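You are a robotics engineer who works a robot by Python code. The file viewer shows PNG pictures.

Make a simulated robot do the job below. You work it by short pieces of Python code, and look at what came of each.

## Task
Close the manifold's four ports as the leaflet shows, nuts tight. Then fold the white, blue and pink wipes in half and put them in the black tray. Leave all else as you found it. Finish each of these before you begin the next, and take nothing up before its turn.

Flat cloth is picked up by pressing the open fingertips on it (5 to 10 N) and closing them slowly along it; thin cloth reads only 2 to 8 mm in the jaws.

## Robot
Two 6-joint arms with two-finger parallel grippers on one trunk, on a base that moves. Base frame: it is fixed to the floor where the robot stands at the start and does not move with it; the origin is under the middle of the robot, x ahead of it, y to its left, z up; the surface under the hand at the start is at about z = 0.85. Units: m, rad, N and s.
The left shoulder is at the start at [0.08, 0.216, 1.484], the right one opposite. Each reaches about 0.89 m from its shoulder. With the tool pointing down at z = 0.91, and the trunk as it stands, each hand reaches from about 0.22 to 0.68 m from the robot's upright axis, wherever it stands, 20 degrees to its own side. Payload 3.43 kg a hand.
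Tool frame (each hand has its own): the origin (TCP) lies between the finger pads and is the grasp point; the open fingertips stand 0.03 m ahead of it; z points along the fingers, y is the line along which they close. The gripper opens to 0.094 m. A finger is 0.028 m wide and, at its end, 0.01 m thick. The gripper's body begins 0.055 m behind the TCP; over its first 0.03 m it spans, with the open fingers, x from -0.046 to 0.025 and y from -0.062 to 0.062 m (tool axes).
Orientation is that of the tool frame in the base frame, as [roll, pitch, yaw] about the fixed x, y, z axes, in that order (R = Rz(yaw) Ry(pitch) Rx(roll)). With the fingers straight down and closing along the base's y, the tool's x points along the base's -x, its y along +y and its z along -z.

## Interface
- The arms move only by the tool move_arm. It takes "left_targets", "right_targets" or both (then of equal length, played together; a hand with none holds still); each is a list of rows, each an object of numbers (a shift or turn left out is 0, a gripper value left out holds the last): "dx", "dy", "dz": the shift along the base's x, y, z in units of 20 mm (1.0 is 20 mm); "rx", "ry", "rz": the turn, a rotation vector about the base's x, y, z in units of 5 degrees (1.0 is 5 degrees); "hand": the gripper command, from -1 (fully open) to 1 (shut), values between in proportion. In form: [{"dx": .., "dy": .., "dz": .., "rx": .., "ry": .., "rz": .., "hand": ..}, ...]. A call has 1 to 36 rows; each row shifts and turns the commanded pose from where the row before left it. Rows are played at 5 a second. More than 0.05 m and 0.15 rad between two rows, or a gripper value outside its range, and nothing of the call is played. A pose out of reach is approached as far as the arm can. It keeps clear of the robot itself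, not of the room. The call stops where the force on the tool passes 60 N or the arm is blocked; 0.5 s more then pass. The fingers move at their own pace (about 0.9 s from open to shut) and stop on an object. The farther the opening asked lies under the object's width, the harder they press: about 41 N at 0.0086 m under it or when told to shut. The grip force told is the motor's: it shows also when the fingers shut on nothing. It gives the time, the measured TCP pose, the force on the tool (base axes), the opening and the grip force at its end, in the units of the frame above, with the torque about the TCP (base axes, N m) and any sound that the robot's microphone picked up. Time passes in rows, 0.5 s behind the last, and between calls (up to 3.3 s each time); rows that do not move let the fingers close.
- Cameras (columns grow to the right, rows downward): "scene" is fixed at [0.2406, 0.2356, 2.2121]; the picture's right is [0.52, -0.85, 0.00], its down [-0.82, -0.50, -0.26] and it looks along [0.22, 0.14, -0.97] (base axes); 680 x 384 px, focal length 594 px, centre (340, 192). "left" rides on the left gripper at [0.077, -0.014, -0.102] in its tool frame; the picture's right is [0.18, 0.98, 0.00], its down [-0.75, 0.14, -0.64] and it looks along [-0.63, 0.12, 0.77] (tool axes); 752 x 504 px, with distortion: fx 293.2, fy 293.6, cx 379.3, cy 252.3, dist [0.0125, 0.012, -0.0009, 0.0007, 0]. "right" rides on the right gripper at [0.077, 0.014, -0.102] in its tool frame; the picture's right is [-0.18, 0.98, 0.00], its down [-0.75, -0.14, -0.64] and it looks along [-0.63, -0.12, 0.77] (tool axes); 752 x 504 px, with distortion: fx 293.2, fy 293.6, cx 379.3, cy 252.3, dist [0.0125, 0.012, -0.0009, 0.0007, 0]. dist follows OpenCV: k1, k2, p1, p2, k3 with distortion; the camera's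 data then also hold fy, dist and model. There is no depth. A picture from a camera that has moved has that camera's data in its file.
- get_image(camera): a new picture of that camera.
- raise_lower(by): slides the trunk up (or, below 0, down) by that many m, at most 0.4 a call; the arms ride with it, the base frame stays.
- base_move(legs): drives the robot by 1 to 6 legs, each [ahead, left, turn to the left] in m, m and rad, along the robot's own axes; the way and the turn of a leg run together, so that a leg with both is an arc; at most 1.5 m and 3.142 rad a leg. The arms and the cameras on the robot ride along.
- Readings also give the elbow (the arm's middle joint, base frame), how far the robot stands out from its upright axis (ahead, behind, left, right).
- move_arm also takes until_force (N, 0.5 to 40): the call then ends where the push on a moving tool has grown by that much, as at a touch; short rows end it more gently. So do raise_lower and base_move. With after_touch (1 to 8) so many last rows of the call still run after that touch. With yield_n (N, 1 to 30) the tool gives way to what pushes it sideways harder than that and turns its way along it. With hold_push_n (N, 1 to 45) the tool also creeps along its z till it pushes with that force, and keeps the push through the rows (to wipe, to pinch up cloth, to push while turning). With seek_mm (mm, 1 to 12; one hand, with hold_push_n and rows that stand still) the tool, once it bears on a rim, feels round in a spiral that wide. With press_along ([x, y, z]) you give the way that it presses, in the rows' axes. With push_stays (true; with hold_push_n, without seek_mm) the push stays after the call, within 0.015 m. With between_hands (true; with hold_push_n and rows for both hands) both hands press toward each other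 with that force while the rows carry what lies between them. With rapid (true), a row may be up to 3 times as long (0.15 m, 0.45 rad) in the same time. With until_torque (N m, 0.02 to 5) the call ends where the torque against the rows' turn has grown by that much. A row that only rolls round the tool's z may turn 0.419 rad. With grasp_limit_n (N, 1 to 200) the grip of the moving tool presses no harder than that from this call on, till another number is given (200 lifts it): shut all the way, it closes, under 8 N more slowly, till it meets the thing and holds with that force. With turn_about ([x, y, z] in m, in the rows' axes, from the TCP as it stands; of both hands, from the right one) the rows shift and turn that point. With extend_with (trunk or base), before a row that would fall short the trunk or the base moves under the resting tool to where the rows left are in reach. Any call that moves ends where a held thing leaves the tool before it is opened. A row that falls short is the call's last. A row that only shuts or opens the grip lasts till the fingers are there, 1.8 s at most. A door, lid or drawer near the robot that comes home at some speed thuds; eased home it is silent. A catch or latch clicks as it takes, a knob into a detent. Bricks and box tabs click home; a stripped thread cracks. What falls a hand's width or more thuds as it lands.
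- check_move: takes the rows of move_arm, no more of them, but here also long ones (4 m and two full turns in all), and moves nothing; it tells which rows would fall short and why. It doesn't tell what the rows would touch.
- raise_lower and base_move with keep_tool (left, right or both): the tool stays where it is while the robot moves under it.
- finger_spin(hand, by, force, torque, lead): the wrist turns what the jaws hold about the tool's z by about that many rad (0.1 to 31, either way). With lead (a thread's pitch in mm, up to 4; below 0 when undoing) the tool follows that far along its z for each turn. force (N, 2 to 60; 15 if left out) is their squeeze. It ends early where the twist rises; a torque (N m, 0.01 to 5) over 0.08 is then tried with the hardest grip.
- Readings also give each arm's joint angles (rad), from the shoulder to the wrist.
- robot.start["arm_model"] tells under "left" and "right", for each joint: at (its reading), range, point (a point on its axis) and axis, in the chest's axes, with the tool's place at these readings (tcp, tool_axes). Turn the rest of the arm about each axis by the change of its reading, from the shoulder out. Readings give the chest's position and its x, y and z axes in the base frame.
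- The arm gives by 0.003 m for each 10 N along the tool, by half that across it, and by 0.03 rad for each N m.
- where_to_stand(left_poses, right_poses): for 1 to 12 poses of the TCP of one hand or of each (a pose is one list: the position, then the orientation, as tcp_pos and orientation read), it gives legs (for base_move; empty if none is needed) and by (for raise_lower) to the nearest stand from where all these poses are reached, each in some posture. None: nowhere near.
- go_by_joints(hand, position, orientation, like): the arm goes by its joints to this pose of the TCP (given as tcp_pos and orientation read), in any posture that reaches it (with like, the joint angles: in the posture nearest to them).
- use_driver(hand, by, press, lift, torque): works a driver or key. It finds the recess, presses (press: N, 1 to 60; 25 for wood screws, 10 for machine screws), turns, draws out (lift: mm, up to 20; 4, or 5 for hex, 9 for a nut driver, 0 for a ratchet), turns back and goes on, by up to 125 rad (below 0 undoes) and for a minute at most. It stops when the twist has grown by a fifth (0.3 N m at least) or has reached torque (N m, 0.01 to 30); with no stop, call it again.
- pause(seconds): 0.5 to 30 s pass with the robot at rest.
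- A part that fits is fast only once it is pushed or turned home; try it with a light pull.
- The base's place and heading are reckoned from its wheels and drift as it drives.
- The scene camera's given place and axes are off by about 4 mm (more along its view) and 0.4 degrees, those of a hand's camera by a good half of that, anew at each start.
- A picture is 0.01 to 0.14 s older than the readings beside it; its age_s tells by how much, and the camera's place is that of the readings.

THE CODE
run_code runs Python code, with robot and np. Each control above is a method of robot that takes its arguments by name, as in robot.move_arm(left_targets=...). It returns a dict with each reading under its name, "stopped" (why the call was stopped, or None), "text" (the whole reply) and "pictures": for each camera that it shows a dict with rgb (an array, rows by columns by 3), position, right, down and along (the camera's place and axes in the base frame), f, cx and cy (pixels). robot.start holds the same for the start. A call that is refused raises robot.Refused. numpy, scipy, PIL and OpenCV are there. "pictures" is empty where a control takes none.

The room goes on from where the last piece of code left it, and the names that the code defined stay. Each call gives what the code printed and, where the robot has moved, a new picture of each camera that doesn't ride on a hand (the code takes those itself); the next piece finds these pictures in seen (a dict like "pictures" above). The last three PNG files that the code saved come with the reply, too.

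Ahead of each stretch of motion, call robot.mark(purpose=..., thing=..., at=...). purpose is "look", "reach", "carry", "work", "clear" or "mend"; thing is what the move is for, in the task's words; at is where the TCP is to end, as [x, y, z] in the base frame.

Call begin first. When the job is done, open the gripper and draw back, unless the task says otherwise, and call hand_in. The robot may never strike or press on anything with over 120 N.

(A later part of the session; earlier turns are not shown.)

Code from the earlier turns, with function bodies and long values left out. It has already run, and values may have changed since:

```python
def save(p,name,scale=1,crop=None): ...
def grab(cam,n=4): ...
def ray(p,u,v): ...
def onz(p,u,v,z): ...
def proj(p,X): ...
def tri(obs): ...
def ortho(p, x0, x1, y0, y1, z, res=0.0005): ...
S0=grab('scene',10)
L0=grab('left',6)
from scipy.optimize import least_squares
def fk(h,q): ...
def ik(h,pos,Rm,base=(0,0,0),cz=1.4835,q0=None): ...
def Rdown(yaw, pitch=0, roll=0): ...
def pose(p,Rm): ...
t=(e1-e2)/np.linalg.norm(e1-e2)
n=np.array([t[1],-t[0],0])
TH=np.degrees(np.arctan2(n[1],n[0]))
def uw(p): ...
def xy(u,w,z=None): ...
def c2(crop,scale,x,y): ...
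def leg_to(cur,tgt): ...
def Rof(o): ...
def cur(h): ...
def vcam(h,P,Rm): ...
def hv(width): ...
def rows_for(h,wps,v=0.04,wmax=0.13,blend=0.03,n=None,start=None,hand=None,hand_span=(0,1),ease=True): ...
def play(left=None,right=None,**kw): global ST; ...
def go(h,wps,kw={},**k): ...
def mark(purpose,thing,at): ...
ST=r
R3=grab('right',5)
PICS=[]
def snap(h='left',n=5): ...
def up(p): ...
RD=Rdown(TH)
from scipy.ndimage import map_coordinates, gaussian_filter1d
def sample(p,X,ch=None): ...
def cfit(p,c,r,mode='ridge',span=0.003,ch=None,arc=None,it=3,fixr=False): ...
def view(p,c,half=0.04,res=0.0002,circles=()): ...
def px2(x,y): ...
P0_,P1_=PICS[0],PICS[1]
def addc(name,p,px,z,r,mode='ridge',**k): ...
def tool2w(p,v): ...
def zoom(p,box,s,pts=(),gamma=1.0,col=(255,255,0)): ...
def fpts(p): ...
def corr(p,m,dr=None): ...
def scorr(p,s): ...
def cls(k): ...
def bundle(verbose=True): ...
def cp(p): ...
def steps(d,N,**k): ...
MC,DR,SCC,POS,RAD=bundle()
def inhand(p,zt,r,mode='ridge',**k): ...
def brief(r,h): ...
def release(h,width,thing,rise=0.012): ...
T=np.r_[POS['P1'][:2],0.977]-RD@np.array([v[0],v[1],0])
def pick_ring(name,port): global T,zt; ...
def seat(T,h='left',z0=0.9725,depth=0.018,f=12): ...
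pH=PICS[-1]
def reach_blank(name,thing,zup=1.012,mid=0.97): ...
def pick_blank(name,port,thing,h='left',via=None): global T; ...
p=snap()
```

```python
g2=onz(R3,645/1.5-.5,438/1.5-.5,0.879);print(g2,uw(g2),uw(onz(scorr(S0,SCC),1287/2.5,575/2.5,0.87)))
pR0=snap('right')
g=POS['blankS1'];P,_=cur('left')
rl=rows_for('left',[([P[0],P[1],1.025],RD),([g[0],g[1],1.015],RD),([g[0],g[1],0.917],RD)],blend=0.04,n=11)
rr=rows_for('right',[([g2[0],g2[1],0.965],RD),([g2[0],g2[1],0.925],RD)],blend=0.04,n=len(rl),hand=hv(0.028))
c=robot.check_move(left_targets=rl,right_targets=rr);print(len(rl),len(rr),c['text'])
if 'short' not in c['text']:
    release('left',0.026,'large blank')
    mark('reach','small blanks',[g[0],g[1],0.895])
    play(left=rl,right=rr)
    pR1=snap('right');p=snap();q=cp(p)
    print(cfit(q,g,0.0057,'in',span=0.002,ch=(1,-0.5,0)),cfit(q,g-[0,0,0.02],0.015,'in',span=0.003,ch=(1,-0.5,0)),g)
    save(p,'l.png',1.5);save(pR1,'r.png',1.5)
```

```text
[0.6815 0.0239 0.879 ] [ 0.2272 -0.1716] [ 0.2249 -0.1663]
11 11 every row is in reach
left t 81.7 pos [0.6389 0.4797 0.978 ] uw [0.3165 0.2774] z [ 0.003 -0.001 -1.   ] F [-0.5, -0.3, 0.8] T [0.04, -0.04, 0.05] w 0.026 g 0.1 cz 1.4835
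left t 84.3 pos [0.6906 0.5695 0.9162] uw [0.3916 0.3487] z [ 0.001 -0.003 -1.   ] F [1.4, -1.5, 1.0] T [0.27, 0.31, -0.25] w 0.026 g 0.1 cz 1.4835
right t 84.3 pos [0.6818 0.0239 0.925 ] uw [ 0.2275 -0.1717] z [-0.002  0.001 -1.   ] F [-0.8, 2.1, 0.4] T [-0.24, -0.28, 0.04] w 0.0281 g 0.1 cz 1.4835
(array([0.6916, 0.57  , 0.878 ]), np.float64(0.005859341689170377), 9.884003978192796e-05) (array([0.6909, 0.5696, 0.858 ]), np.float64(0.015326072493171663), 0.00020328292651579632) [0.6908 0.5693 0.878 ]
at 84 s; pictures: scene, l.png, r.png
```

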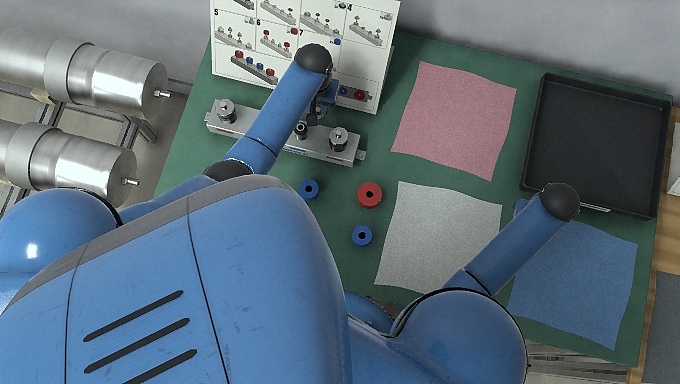

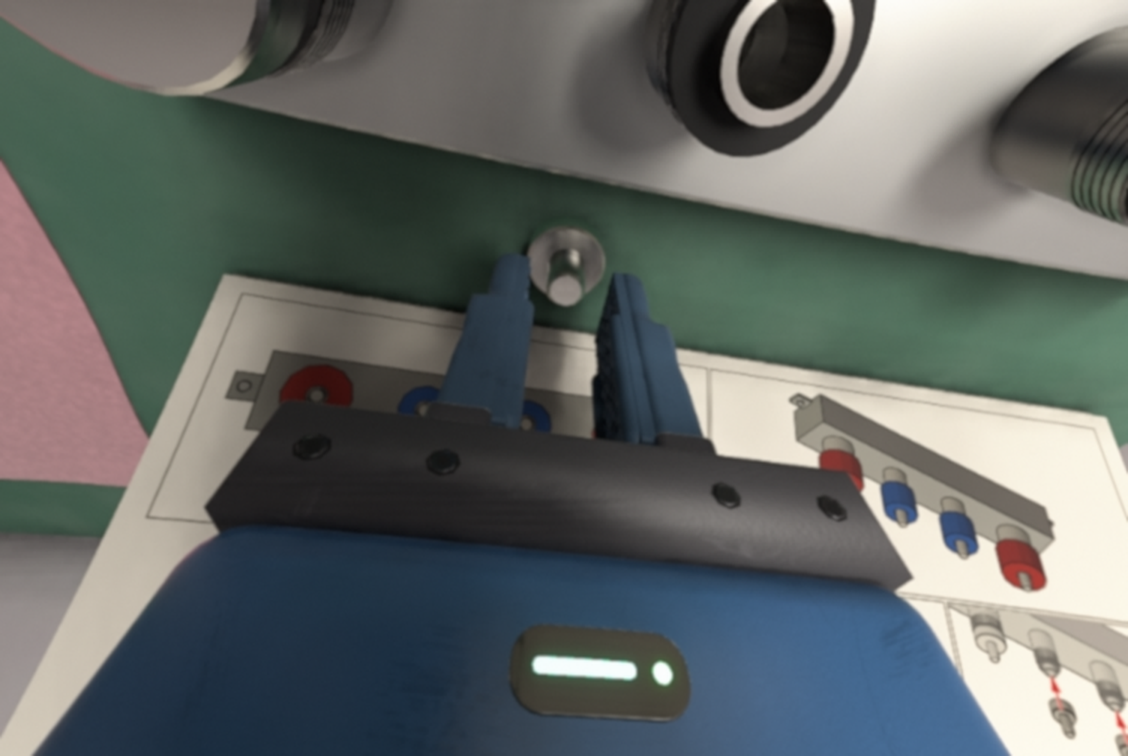

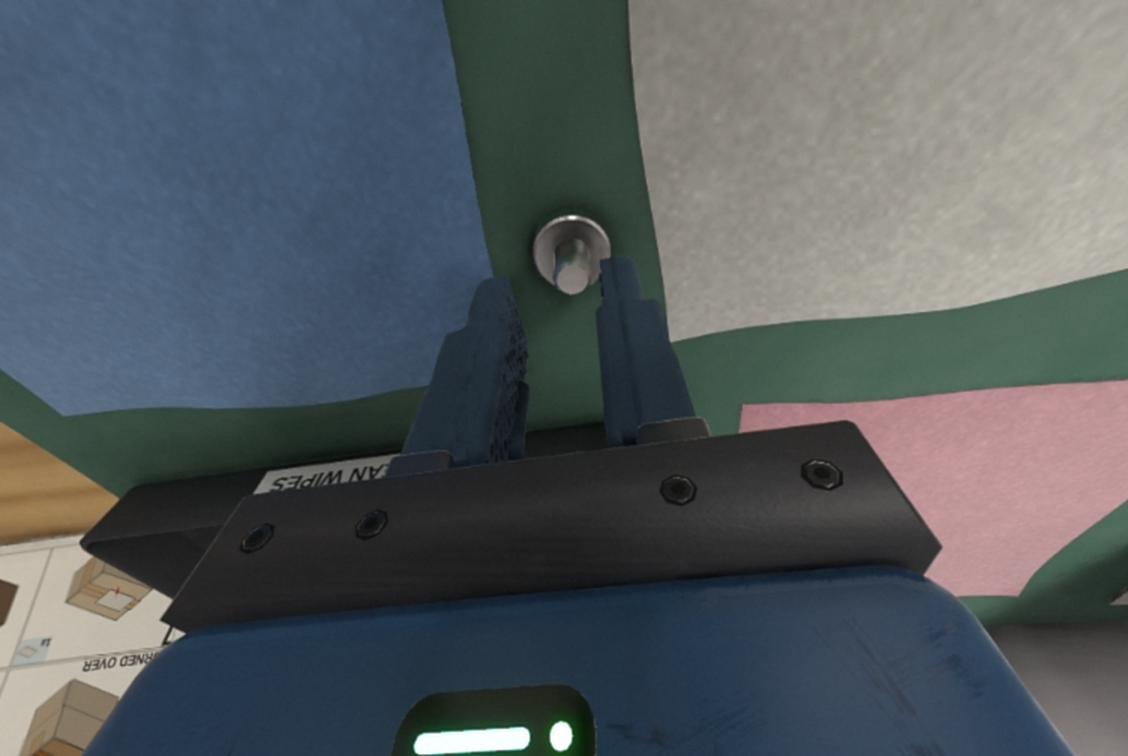

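```python
POS['blankS1'][2]=0.8797
pick_blank('blankS1','P2','small blank')
seat(T,z0=0.9875,depth=0.019)
p=snap();save(p,'l.png',1.5)
def fpts(p): return [tool2w(p,[[x,sy*p['w']/2,z] for x in (-0.0134,0,0.0134) for z in (0.03,) for sy in (-1,1)])]
save(np.vstack([zoom(pR0,(230,140,530,300),5,fpts(pR0),0.7),zoom(pR1,(230,130,530,290),5,fpts(pR1),0.7)]),'r.png')
```

```text
left t 85.3 pos [0.6902 0.5689 0.8947] uw [0.3911 0.3483] z [ 0.001 -0.003 -1.   ] F [0.7, -1.1, 0.7] T [0.27, -0.03, -0.09] w 0.026 g 0.0 cz 1.4835
left t 86.2 pos [0.6901 0.5695 0.8944] uw [0.3912 0.3489] z [-0.004  0.004 -1.   ] F [1.3, -1.8, 1.1] T [0.31, 0.07, -0.19] w 0.0127 g 32.6 cz 1.4835
offset [-0.0007 -0.0002  0.0147]
left t 88.4 pos [0.5867 0.6526 0.9918] uw [0.3158 0.458 ] z [ 0.005 -0.002 -1.   ] F [0.1, -0.6, 0.4] T [0.16, -0.1, -0.03] w 0.0127 g 32.4 cz 1.4835
err [ 0.0005  0.0004 -0.0002]
left t 91.0 pos [0.5867 0.652  0.9783] uw [0.3156 0.4575] z [ 0.005 -0.002 -1.   ] F [0.0, -0.4, 2.1] T [0.24, -0.06, 0.12] w 0.0127 g 32.0 cz 1.4834
    ["stopped in row 11 (left hand): the force on the tool changed by as much as was asked; the commanded pose now lies on the row's line, as far along as the tool got"]
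at 91 s; pictures: scene, a.png, l.png, r.png
```

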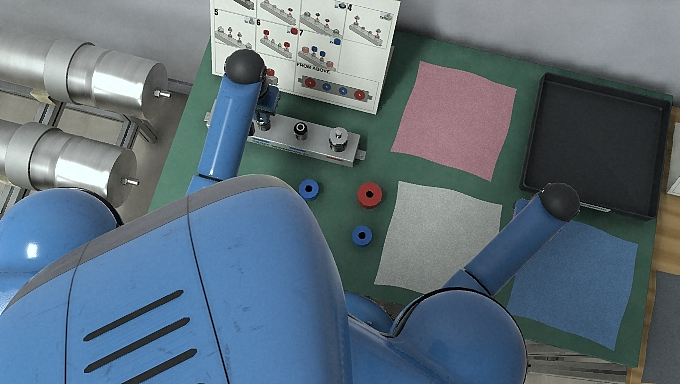

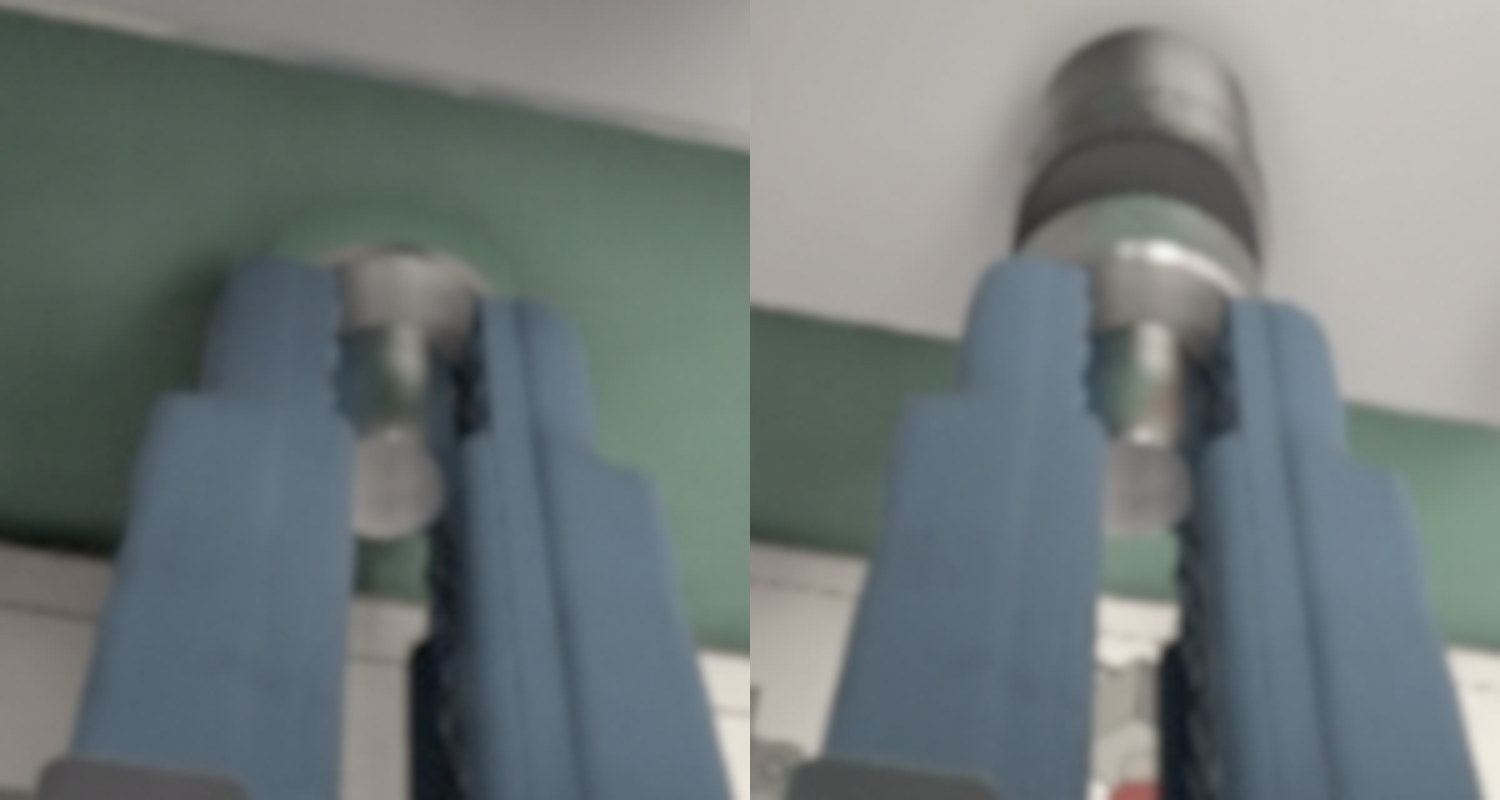

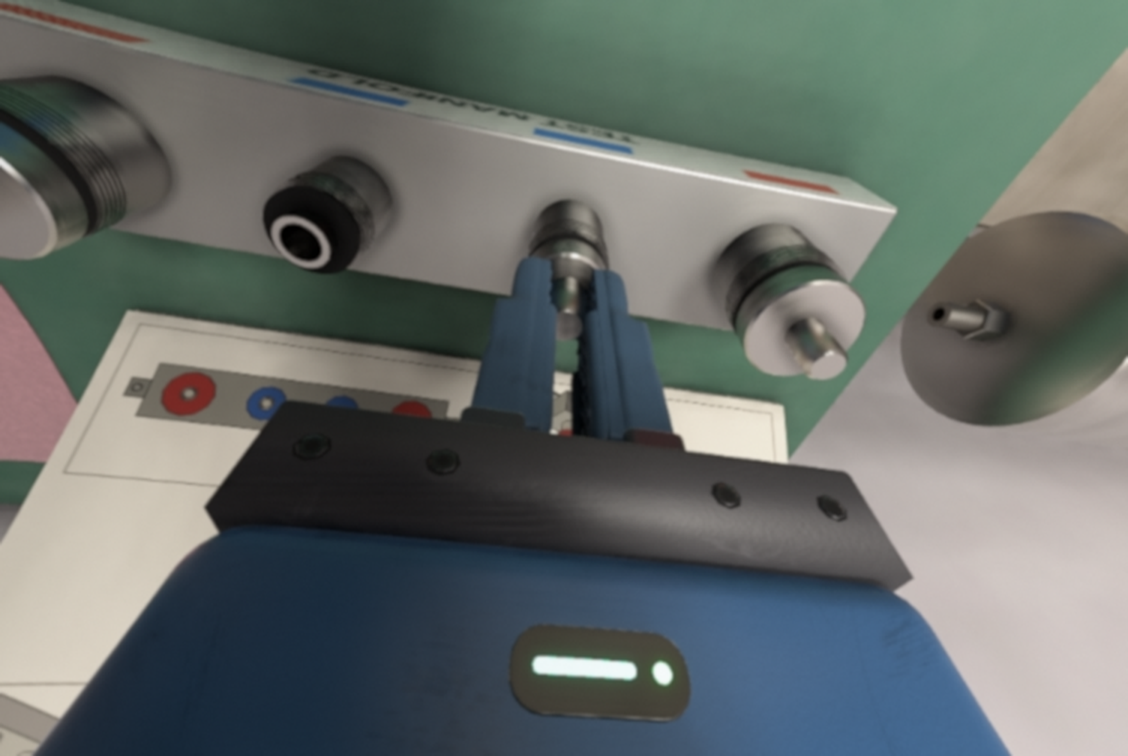

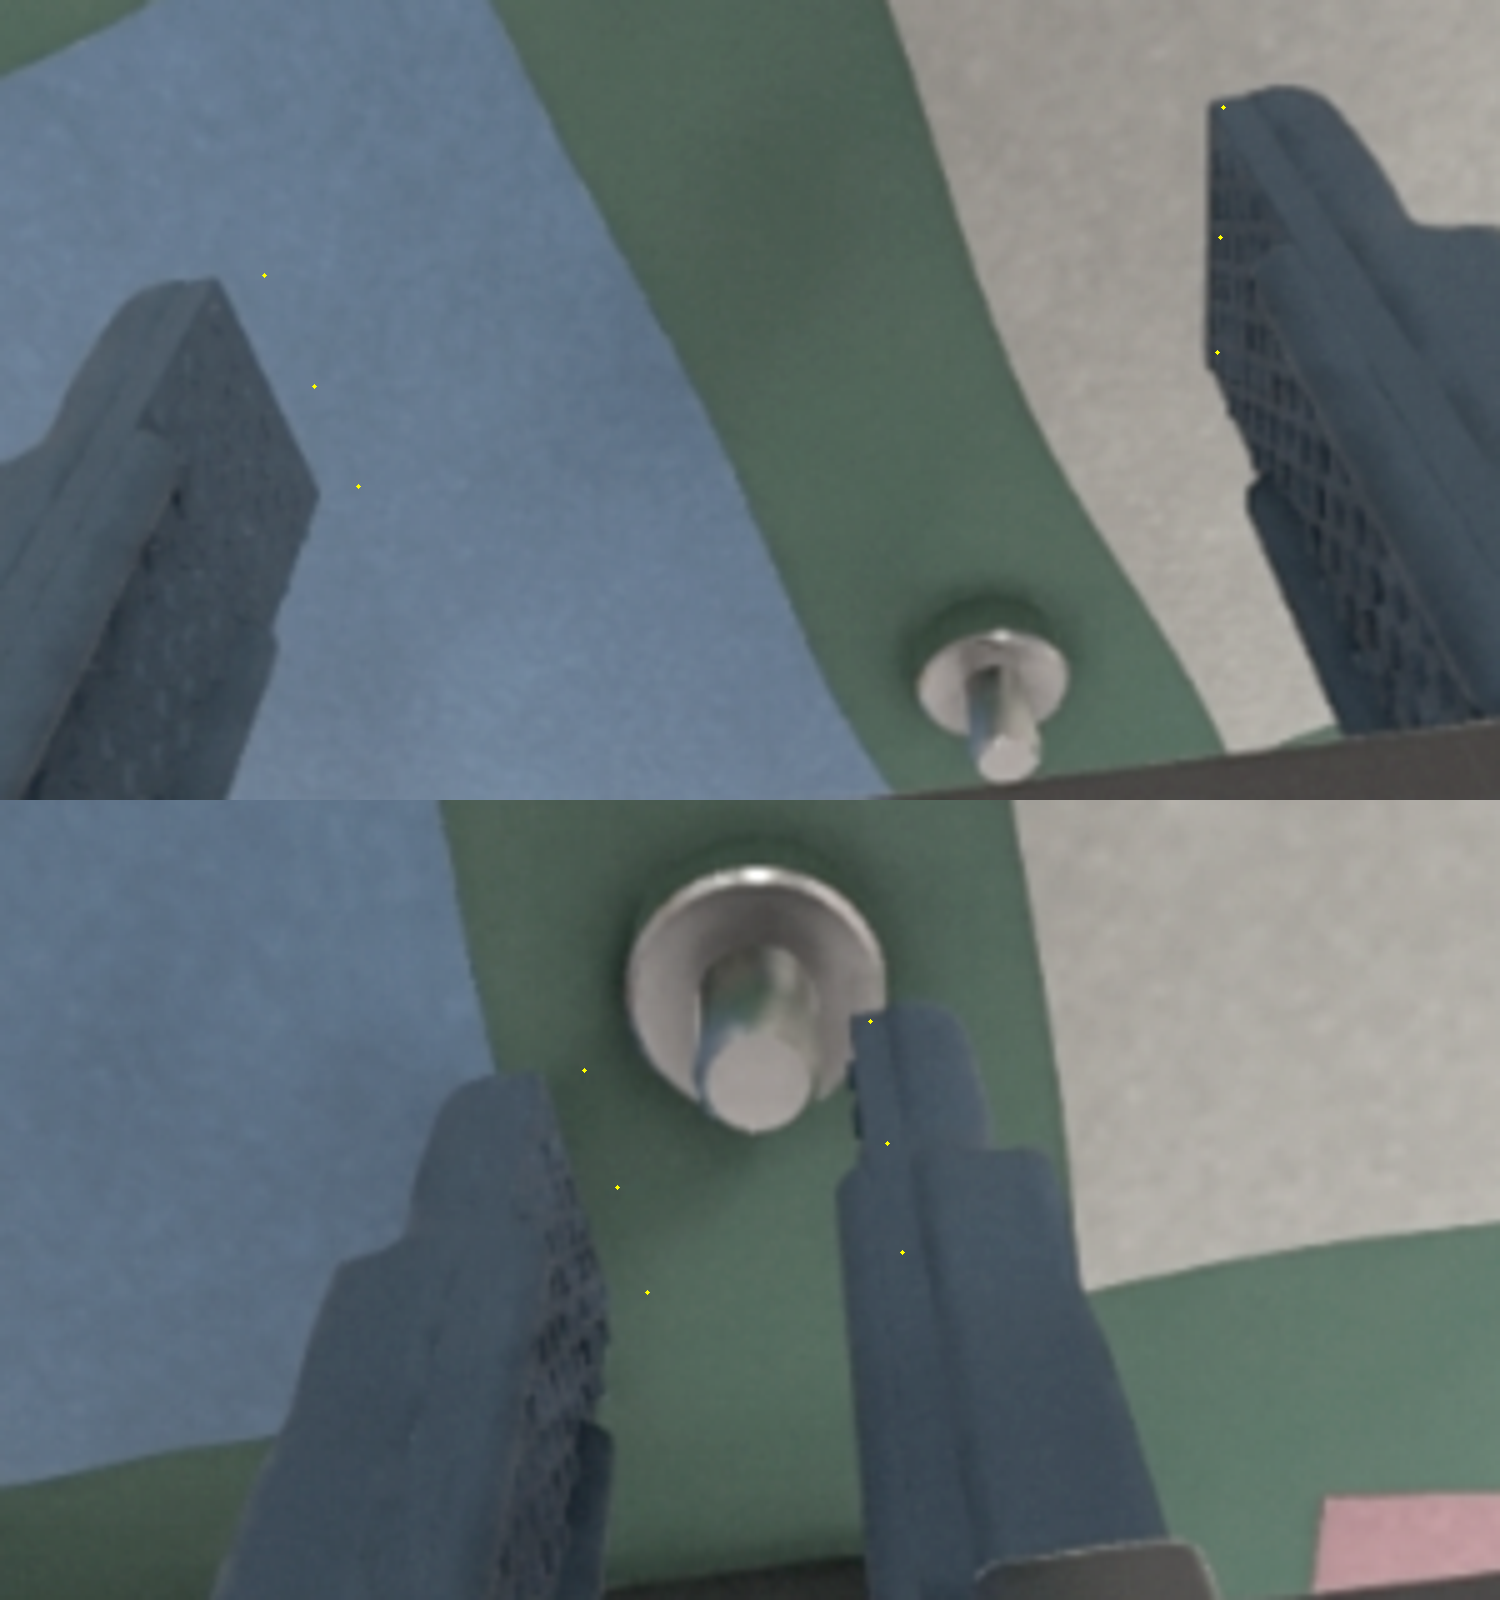

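```python
FR=[(pR0,c2((230,140),5,217,277),1,-1),(pR0,c2((230,140),5,320,494),-1,-1),(pR0,c2((230,140),5,1210,102),1,1),(pR0,c2((230,140),5,1205,365),-1,1),
(pR1,c2((230,130),5,542,270),1,-1),(pR1,c2((230,130),5,608,510),-1,-1),(pR1,c2((230,130),5,850,215),1,1)]
RO=[]
for p,px,pd in ((pR0,c2((230,140),5,1008,758),c2((230,140),5,993,686)),(pR1,c2((230,130),5,757,282),c2((230,130),5,757,190))):
    c,r,e=cfit(p,onz(p,*px,0.8797),0.0057,'in',span=0.002,ch=(1,-0.5,0));RO.append((p,'S2',0.8797,proj(p,c)[0]));print(c,r,e)
    c,r,e=cfit(p,onz(p,*pd,0.8597),0.015,'in',span=0.002,ch=(1,-0.5,0));RO.append((p,'S2',0.8597,proj(p,c)[0]));print(c,r,e)
def calR(extra=()):
    def f(x):
        m=x[:6];res=[m[:3]/0.002,m[3:]/0.003,[(x[6]-0.0134)/0.0003,(x[7]-0.0004)/0.0003]]
        for p,px,sx,sy in FR: res.append((proj(corr(p,m),tool2w(p,[sx*x[6],sy*(p['w']/2+x[7]),0.03]))[0]-px)/0.8)
        for p,k,z,px in RO: res.append((proj(corr(p,m),np.r_[x[8:10],z])[0]-px)/0.7)
        for p,X,px in extra: res.append((proj(corr(p,m),X+np.r_[x[10:13]])[0]-px)/0.5)
        res.append(x[10:13]/0.001)
        return np.concatenate(res)
    s=least_squares(f,np.r_[np.zeros(6),0.0134,0,g2[:2],0,0,0],x_scale=0.001);print(s.cost,s.x);return s.x
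xr=calR();MR=xr[:6];POS['blankS2']=np.r_[xr[8:10],0.8797]
def cp(p): return corr(p,MR if p['h']=='right' else MC,DR if p.get('epoch',1)==0 else None)
print(cfit(cp(pR1),POS['blankS2'],0.0057,'in',span=0.002,ch=(1,-0.5,0)))
```

```text
[0.6813 0.0253 0.8797] 0.006053410513512204 0.00015124346090025905
[0.68   0.0249 0.8597] 0.015482603642768216 0.0001430146801836337
[0.6804 0.0247 0.8797] 0.005713136921751992 5.0273431995280244e-05
[0.6793 0.0246 0.8597] 0.015379814842561495 0.0001512807116283493
8.631360101257147 [-0.0015  0.0026  0.003   0.0002 -0.0003 -0.0005  0.0139  0.0007  0.6792
  0.0275  0.      0.      0.    ]
(array([0.6797, 0.0275, 0.8797]), np.float64(0.005597921478339444), 5.075214652104816e-05)
at 91 s; pictures: none, as the robot has not moved
```

```python
def polyfit(p,c,rflat,ch):
    """12-sided nut top: centre, size across flats / 2, and the turn of its flats against the table's axes (deg)"""
    c=np.array(c,float);th=np.radians(np.arange(0,360,2.));rr=rflat+np.linspace(-0.003,0.004,71)
    X=c+np.cos(th)[:,None,None]*rr[None,:,None]*n+np.sin(th)[:,None,None]*rr[None,:,None]*t
    I=gaussian_filter1d(sample(p,X,ch),2,axis=1,mode='nearest');J=-np.gradient(I,axis=1);j=J.argmax(1);ok=(j>1)&(j<69)
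    E=np.stack([np.cos(th)*rr[j],np.sin(th)*rr[j]],1)[ok];best=None
    def f(x):
        d=E-x[:2];a=(np.arctan2(d[:,1],d[:,0])-x[3]+np.pi/12)%(np.pi/6)-np.pi/12
        return np.linalg.norm(d,axis=1)*np.cos(a)-x[2]
    for a0 in np.radians([-10,0,10]):
        s=least_squares(f,[0,0,rflat,a0],loss='cauchy',f_scale=0.00015,x_scale=[.001,.001,.001,.05])
        if best is None or s.cost<best.cost: best=s
    x=best.x;return c+x[0]*n+x[1]*t,x[2],(np.degrees(x[3])+15)%30-15,float(np.median(np.abs(best.fun)))
pn=polyfit(cp(P1_),POS['red1'],0.028,(1,-1,0));print(pn,polyfit(cp(L0),POS['red1'],0.028,(1,-1,0)))
gR=POS['blankS2'];g=POS['red1'];P,_=cur('left');RN=Rdown(TH+pn[2])
release('left',0.026,'small blank')
rl=rows_for('left',[([P[0],P[1],1.022],RD),([g[0],g[1],0.99],RN),([g[0],g[1],0.925],RN)],blend=0.04,hand=hv(0.076),hand_span=(0.3,1))
rr=rows_for('right',[([gR[0],gR[1],0.915],RD),([gR[0],gR[1],0.895],RD)],v=0.012,blend=0.01)
mark('reach','small blank',[gR[0],gR[1],0.895])
play(left=rl,right=rr)
pR2=snap('right');pL=snap()
print(cfit(cp(pR2),gR,0.0057,'in',span=0.002,ch=(1,-0.5,0)),gR)
save(pR2,'r.png',1.5);save(pL,'l.png',1.5)
```

```text
(array([0.411 , 0.6831, 0.8783]), np.float64(0.028191054310289107), np.float64(-1.6831313990372436), 8.438335353430984e-05) (array([0.4111, 0.6829, 0.8783]), np.float64(0.02833404417055722), np.float64(-2.0083112961916214), 0.0001316633305365432)
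left t 92.0 pos [0.5862 0.6518 0.978 ] uw [0.3151 0.4574] z [ 0.004 -0.003 -1.   ] F [-0.1, -0.2, 1.5] T [0.11, -0.03, 0.07] w 0.0257 g 0.0 cz 1.4835
left t 94.3 pos [0.4109 0.6835 0.924 ] uw [0.1561 0.5378] z [-0.     0.002 -1.   ] F [0.6, -1.9, 0.9] T [0.33, 0.15, -0.02] w 0.0757 g 0.0 cz 1.4835
right t 94.3 pos [0.6793 0.0272 0.8945] uw [ 0.2261 -0.1678] z [-0.     0.002 -1.   ] F [-1.4, 1.1, -0.4] T [-0.03, -0.44, 0.12] w 0.0281 g 0.0 cz 1.4835
(array([0.6797, 0.0274, 0.8797]), np.float64(0.005668427293540309), 5.309195400477829e-05) [0.6792 0.0275 0.8797]
at 94 s; pictures: scene, r.png, l.png
```

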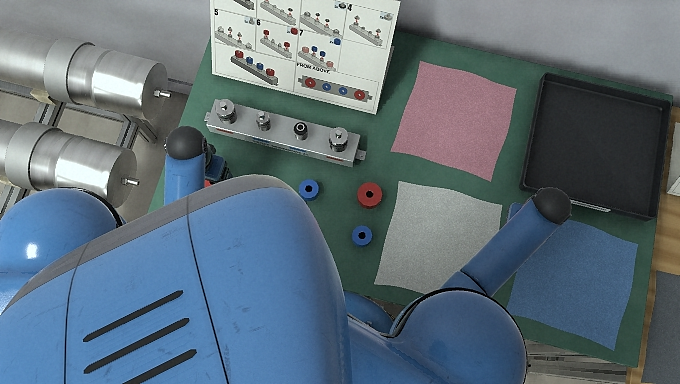

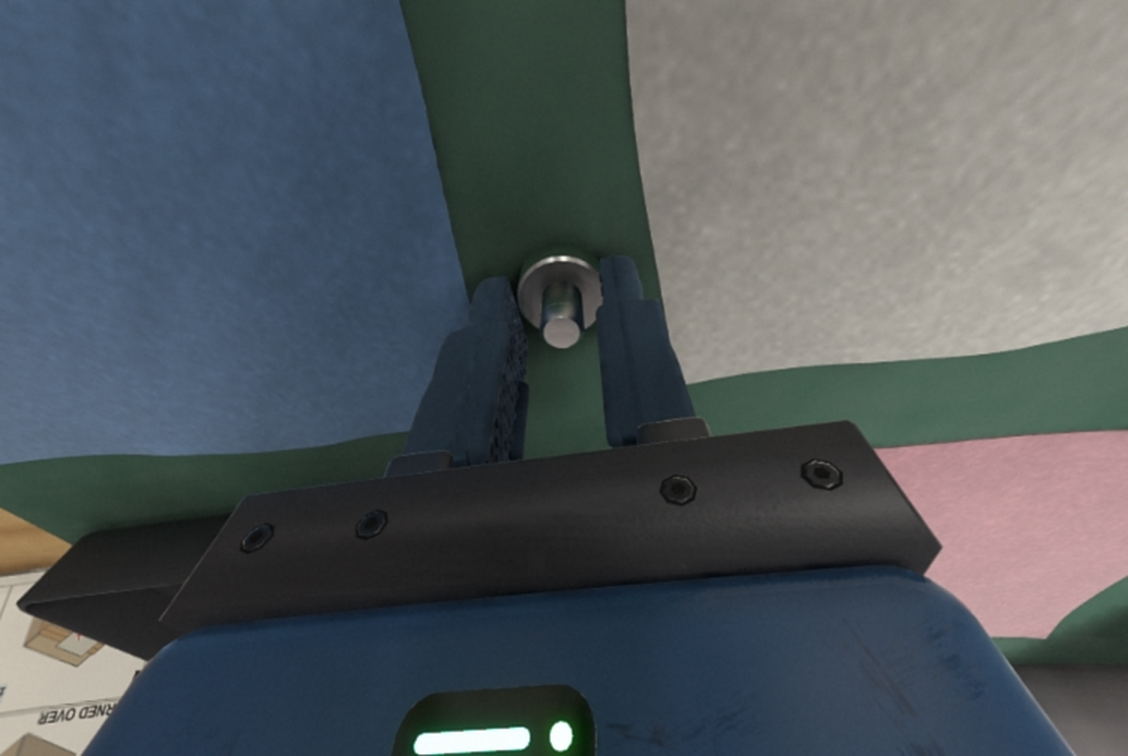

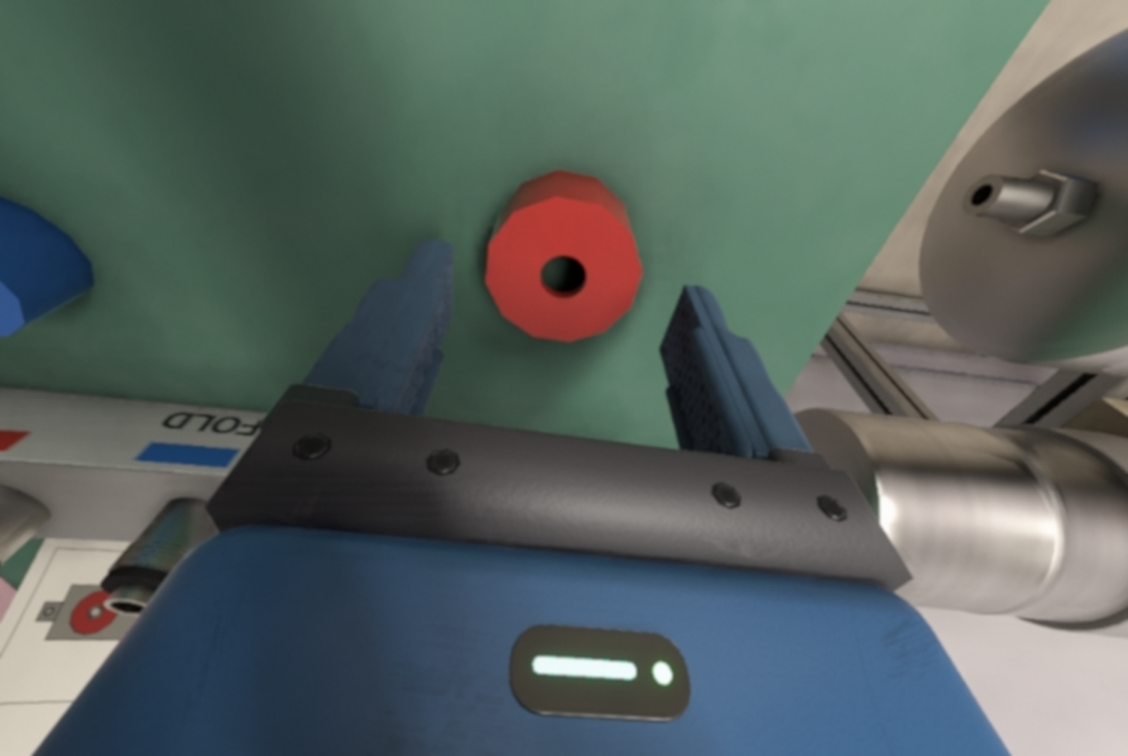

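```python
play(right=[{'hand':1.0}],grasp_limit_n=35)
assert 0.008<ST['right_grip_width']<0.015
pgR=snap('right');vR=pgR['R'].T@(np.array([0.6796,0.0274,0.8797])-pgR['P']);print(vR)
P,_=cur('right')
rr=rows_for('right',[([P[0],P[1],0.975],RD),(xy(0.25,0.18,1.015),RD),(xy(0.298,0.306,1.022),RD)],blend=0.06)
c=robot.check_move(right_targets=rr);print(len(rr),c['text'])
if 'short' not in c['text']:
    mark('carry','small blank',np.r_[POS['P3'][:2],0.978])
    play(right=rr)
    pR3=snap('right');save(pR3,'r.png',2)
```

```text
right t 95.2 pos [0.6795 0.0273 0.895 ] uw [ 0.2263 -0.1677] z [-0.002  0.001 -1.   ] F [-1.1, 1.1, -0.6] T [-0.05, -0.4, 0.12] w 0.013 g 32.1 cz 1.4835
[-0.0002  0.      0.0153]
17 every row is in reach
right t 99.0 pos [0.6136 0.5026 1.0222] uw [0.2987 0.3066] z [ 0.002  0.001 -1.   ] F [-0.5, 0.3, -1.2] T [0.01, -0.33, -0.11] w 0.013 g 31.2 cz 1.4835
at 99 s; pictures: scene, r.png
```

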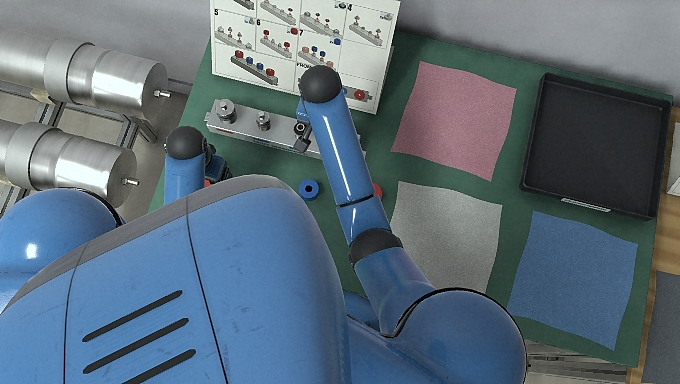

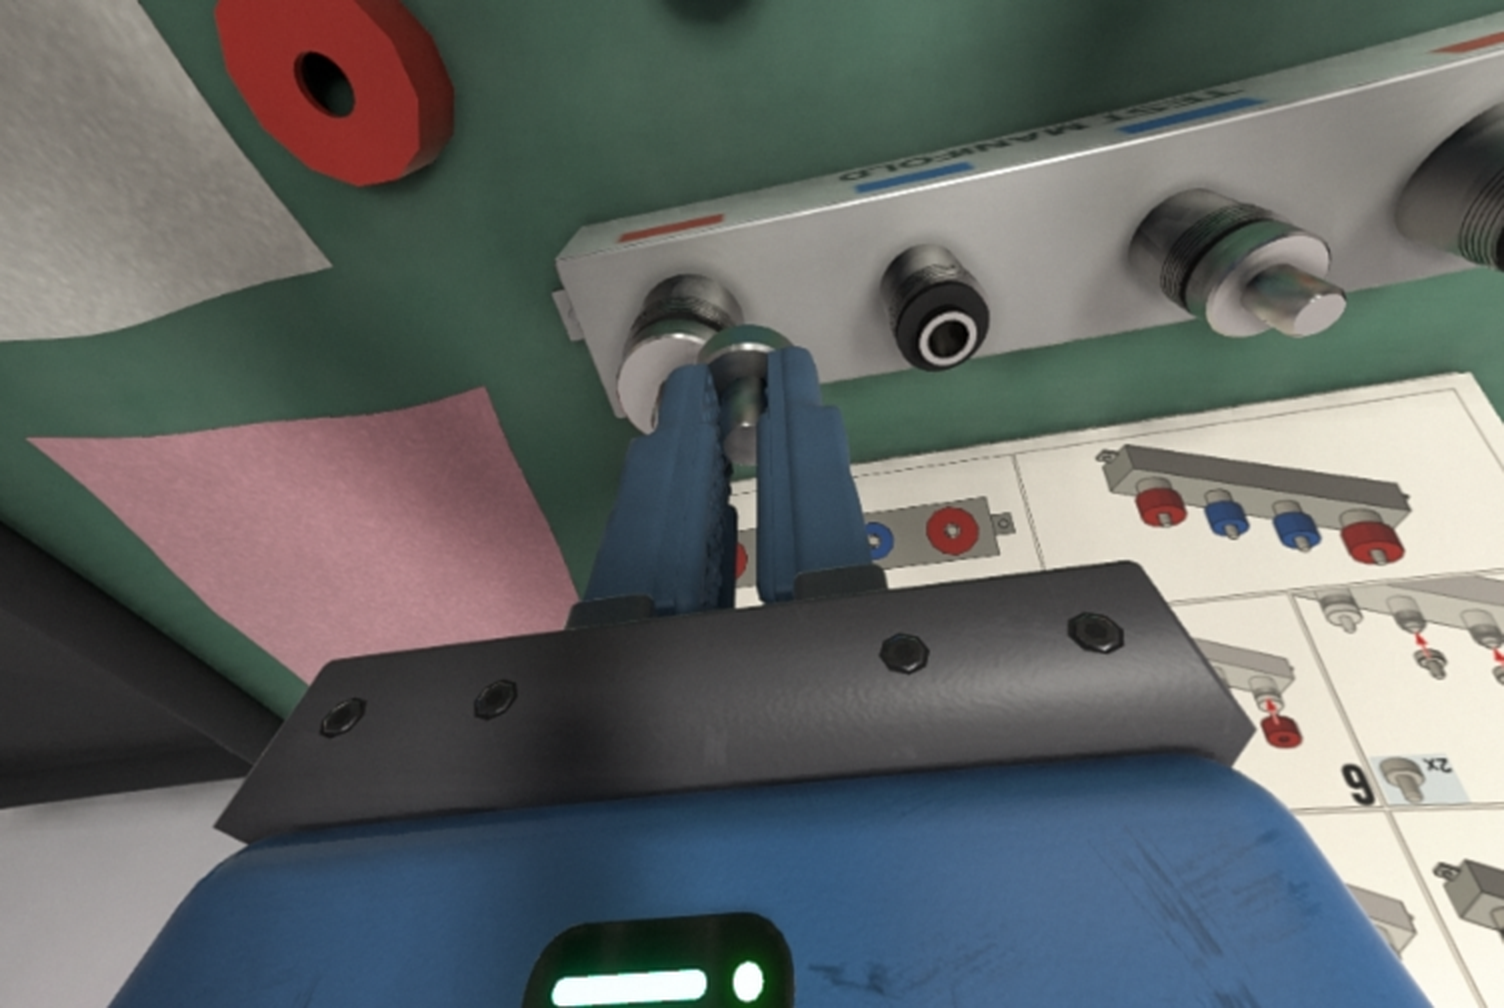

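```python
q=cp(pR3)
c3,r3,e=cfit(q,onz(q,*px2(948,342),0.9377),0.0077);print('ring P3',c3,r3,e,POS['P3'])
cs,rs,e=cfit(q,onz(q,*px2(1318,313),0.9637),0.0057,'in',span=0.002);print('stem P2',cs,rs,e,POS['P2'])
cr,rr_,e=cfit(q,onz(q,*px2(324,84),0.8783),0.008,'out',ch=(1,0,0));print('red2',cr,rr_,e,POS['red2'])
ex=[(pR3,np.r_[POS['P3'][:2],0.9377],proj(q,c3)[0]),(pR3,np.r_[POS['P2'][:2],0.9637],proj(q,cs)[0]),(pR3,POS['red2'],proj(q,cr)[0])]
c,r,e=cfit(cp(pR2),gR,0.0057,'in',span=0.002,ch=(1,-0.5,0));RO.append((pR2,'S2',0.8797,proj(cp(pR2),c)[0]))
xr=calR(ex);MR=xr[:6];q=cp(pR3)
c3=cfit(q,c3,0.0077)[0];print(c3)
gs=cfit(cp(pR2),gR,0.0057,'in',span=0.002,ch=(1,-0.5,0))[0];vR=pgR['R'].T@(gs-pgR['P']);print(vR)
print(polyfit(q,cr,0.028,(1,-1,0)))
# thread pitch: brightness along the side of the left outer port
for nm,pp,rad,ang in (('P1',pR3,0.022,-100),('P2',pR3,0.0162,-100),('P4',pH,0.022,100)):
    zz=np.arange(0.905,0.930,0.0001);I=0
    for a in np.radians(ang+np.arange(-15,16,3)):
        I=I+sample(cp(pp),np.stack([np.r_[POS[nm][:2],z]+rad*(np.cos(a)*n+np.sin(a)*t) for z in zz]))
    J=I-gaussian_filter1d(I,10);pk=[round(zz[i],4) for i in range(1,len(zz)-1) if J[i]>J[i-1] and J[i]>J[i+1] and J[i]>10];print(nm,pk)
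save(zoom(pR3,(550,40,752,190),7,gamma=0.7),'a.png')
```

```text
ring P3 [0.6132 0.5676 0.9377] 0.007918350621183713 9.856085836039506e-05 [0.6126 0.5664 0.9274]
stem P2 [0.5861 0.6543 0.9637] 0.005609419841568018 9.78916114168552e-05 [0.5868 0.6526 0.9274]
red2 [0.5751 0.3558 0.8783] 0.008648960540871222 4.932071221947637e-05 [0.5748 0.3563 0.8783]
12.779884114112104 [-0.0018  0.0027  0.0034 -0.0006 -0.0004  0.002   0.0138  0.0006  0.6794
  0.0274 -0.0001  0.0006  0.001 ]
[0.6134 0.5675 0.9377]
[-0.0001 -0.      0.0153]
(array([0.5749, 0.3564, 0.8783]), np.float64(0.028282150799635225), np.float64(-0.7807903589695382), 7.587232596559593e-05)
P1 [np.float64(0.9142), np.float64(0.9183), np.float64(0.9203), np.float64(0.9223), np.float64(0.9244), np.float64(0.9264), np.float64(0.9285)]
P2 [np.float64(0.9184), np.float64(0.9212), np.float64(0.9248), np.float64(0.9272)]
P4 [np.float64(0.9151), np.float64(0.9176), np.float64(0.9196), np.float64(0.9216), np.float64(0.9236), np.float64(0.9258)]
at 99 s; pictures: a.png
```

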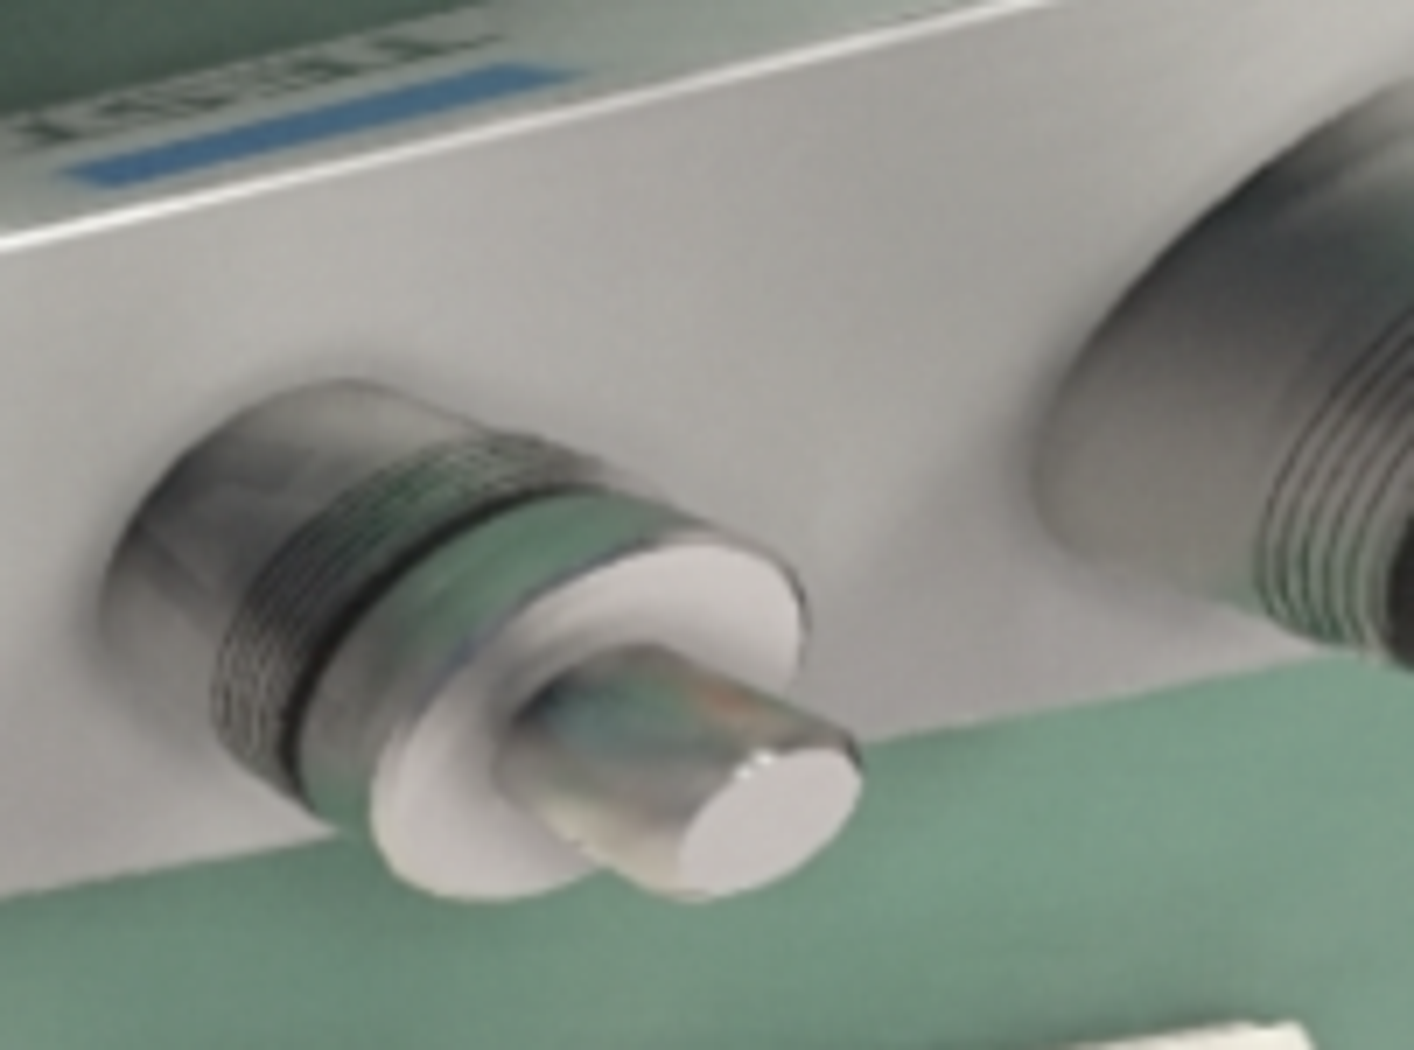

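```python
T=np.array([0.613,0.567,0.993])
go('right',[(T+[0,0,0.02],RD),(T,RD)],v=0.025,blend=0.02)
print('err',cur('right')[0]-T)
pa=snap('right')
seat(T,'right',z0=0.988,depth=0.019)
pb=snap('right')
save(np.hstack([zoom(x,(300,120,450,280),5,gamma=0.6) for x in (pa,pb)]),'a.png')
```

```text
right t 100.6 pos [0.6124 0.5669 0.9932] uw [0.3159 0.3686] z [ 0. -0. -1.] F [-0.7, 1.0, -0.7] T [-0.08, -0.16, 0.01] w 0.013 g 32.0 cz 1.4835
err [-0.0006 -0.0001  0.0002]
right t 103.2 pos [0.6129 0.5673 0.9783] uw [0.3165 0.3688] z [-0.002 -0.001 -1.   ] F [-0.9, 1.0, -0.5] T [-0.19, -0.22, 0.02] w 0.013 g 31.9 cz 1.4834
    ["stopped in row 11 (right hand): the force on the tool changed by as much as was asked; the commanded pose now lies on the row's line, as far along as the tool got"]
at 103 s; pictures: scene, a.png
```

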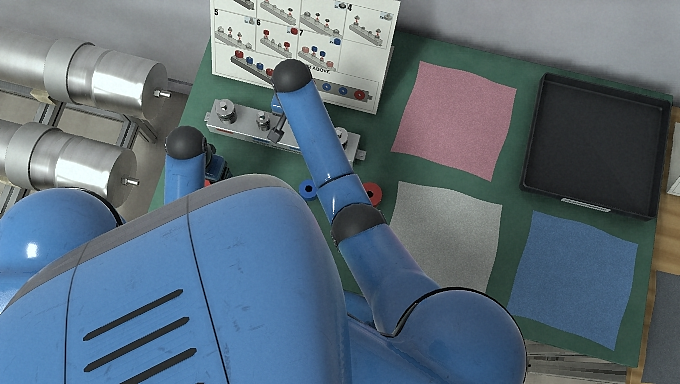

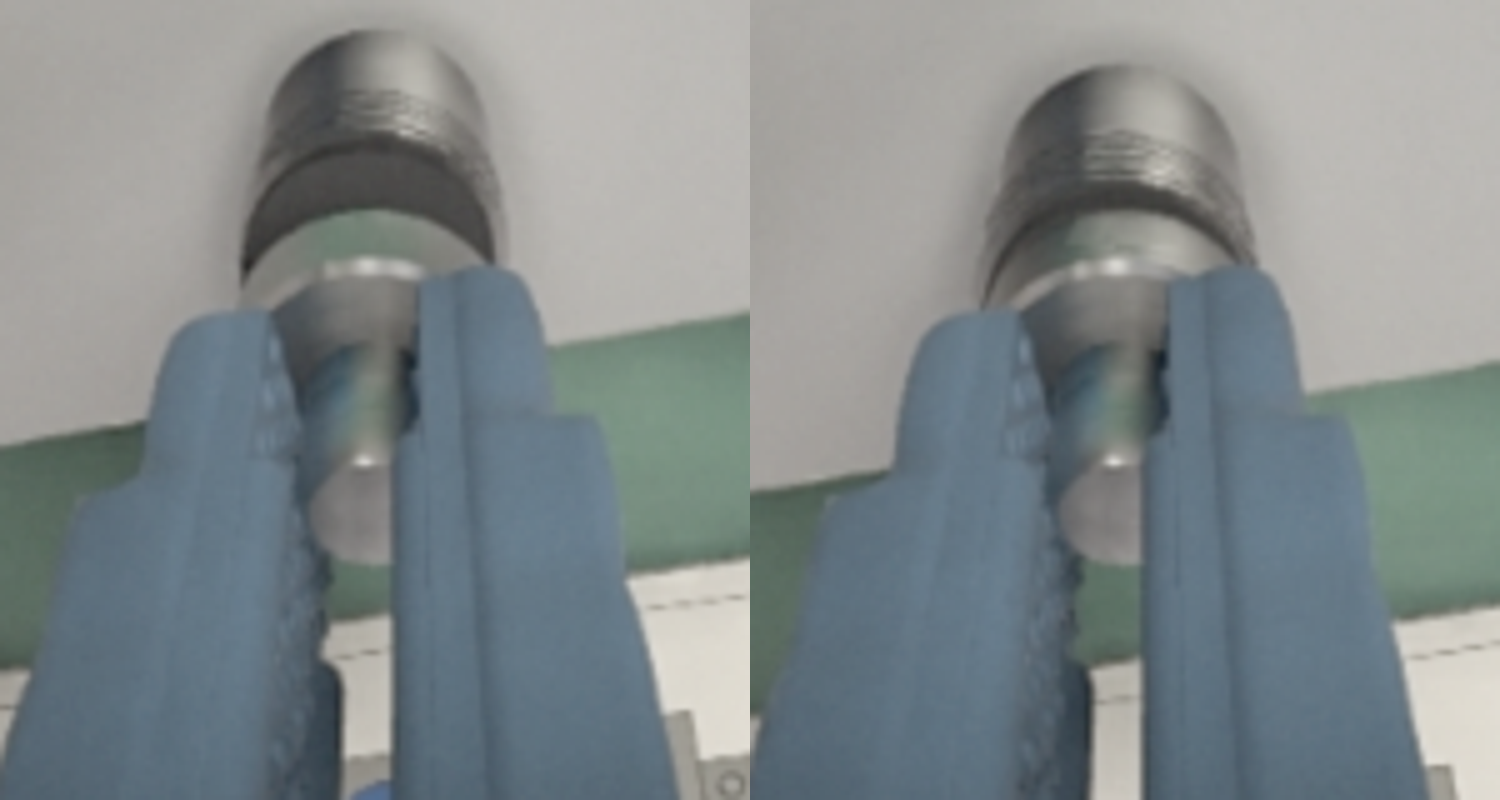

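```python
pn=polyfit(cp(pL),POS['red1'],0.028,(1,-1,0));print(pn);g=pn[0];RN=Rdown(TH+pn[2])
release('right',0.026,'small blank')
P,_=cur('right');g2=POS['red2'];RN2=Rdown(TH-0.8)
rr=rows_for('right',[([P[0],P[1],1.028],RD),(np.r_[(P[:2]+g2[:2])/2,1.022],RN2),([g2[0],g2[1],0.99],RN2),([g2[0],g2[1],0.925],RN2)],blend=0.04,hand=hv(0.076),hand_span=(0.35,1))
rl=[{'dx':0}]*5+rows_for('left',[([g[0],g[1],0.887],RN)],v=0.015)
mark('reach','red nut',[g[0],g[1],0.887])
play(left=rl,right=rr)
pR4=snap('right');p=snap()
print(polyfit(cp(p),g,0.028,(1,-1,0)),polyfit(cp(pR4),g2,0.028,(1,-1,0)))
save(p,'l.png',1.5)
```

```text
(array([0.4107, 0.6827, 0.8783]), np.float64(0.02807366954717799), np.float64(-1.7948202869716265), 5.4735513075452116e-05)
right t 104.0 pos [0.6129 0.5673 0.978 ] uw [0.3165 0.3688] z [ 0. -0. -1.] F [-0.6, 1.8, -0.5] T [-0.18, -0.25, 0.01] w 0.026 g 0.1 cz 1.4835
left t 106.7 pos [0.4104 0.6826 0.8871] uw [0.1554 0.5371] z [-0.     0.002 -1.   ] F [0.3, -1.9, 1.9] T [0.27, 0.0, -0.08] w 0.0757 g 0.0 cz 1.4835
right t 106.7 pos [0.575  0.3555 0.9242] uw [0.2198 0.1766] z [ 0.004 -0.003 -1.   ] F [-0.4, 0.7, 0.0] T [0.08, -0.2, 0.2] w 0.0757 g 0.1 cz 1.4835
(array([0.4113, 0.6831, 0.8783]), np.float64(0.028236900682178767), np.float64(-1.4995542949532492), 8.757451483294362e-05) (array([0.5751, 0.3561, 0.8783]), np.float64(0.02838848157008191), np.float64(-0.8444972955265975), 5.756258979717696e-05)
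at 107 s; pictures: scene, l.png
```

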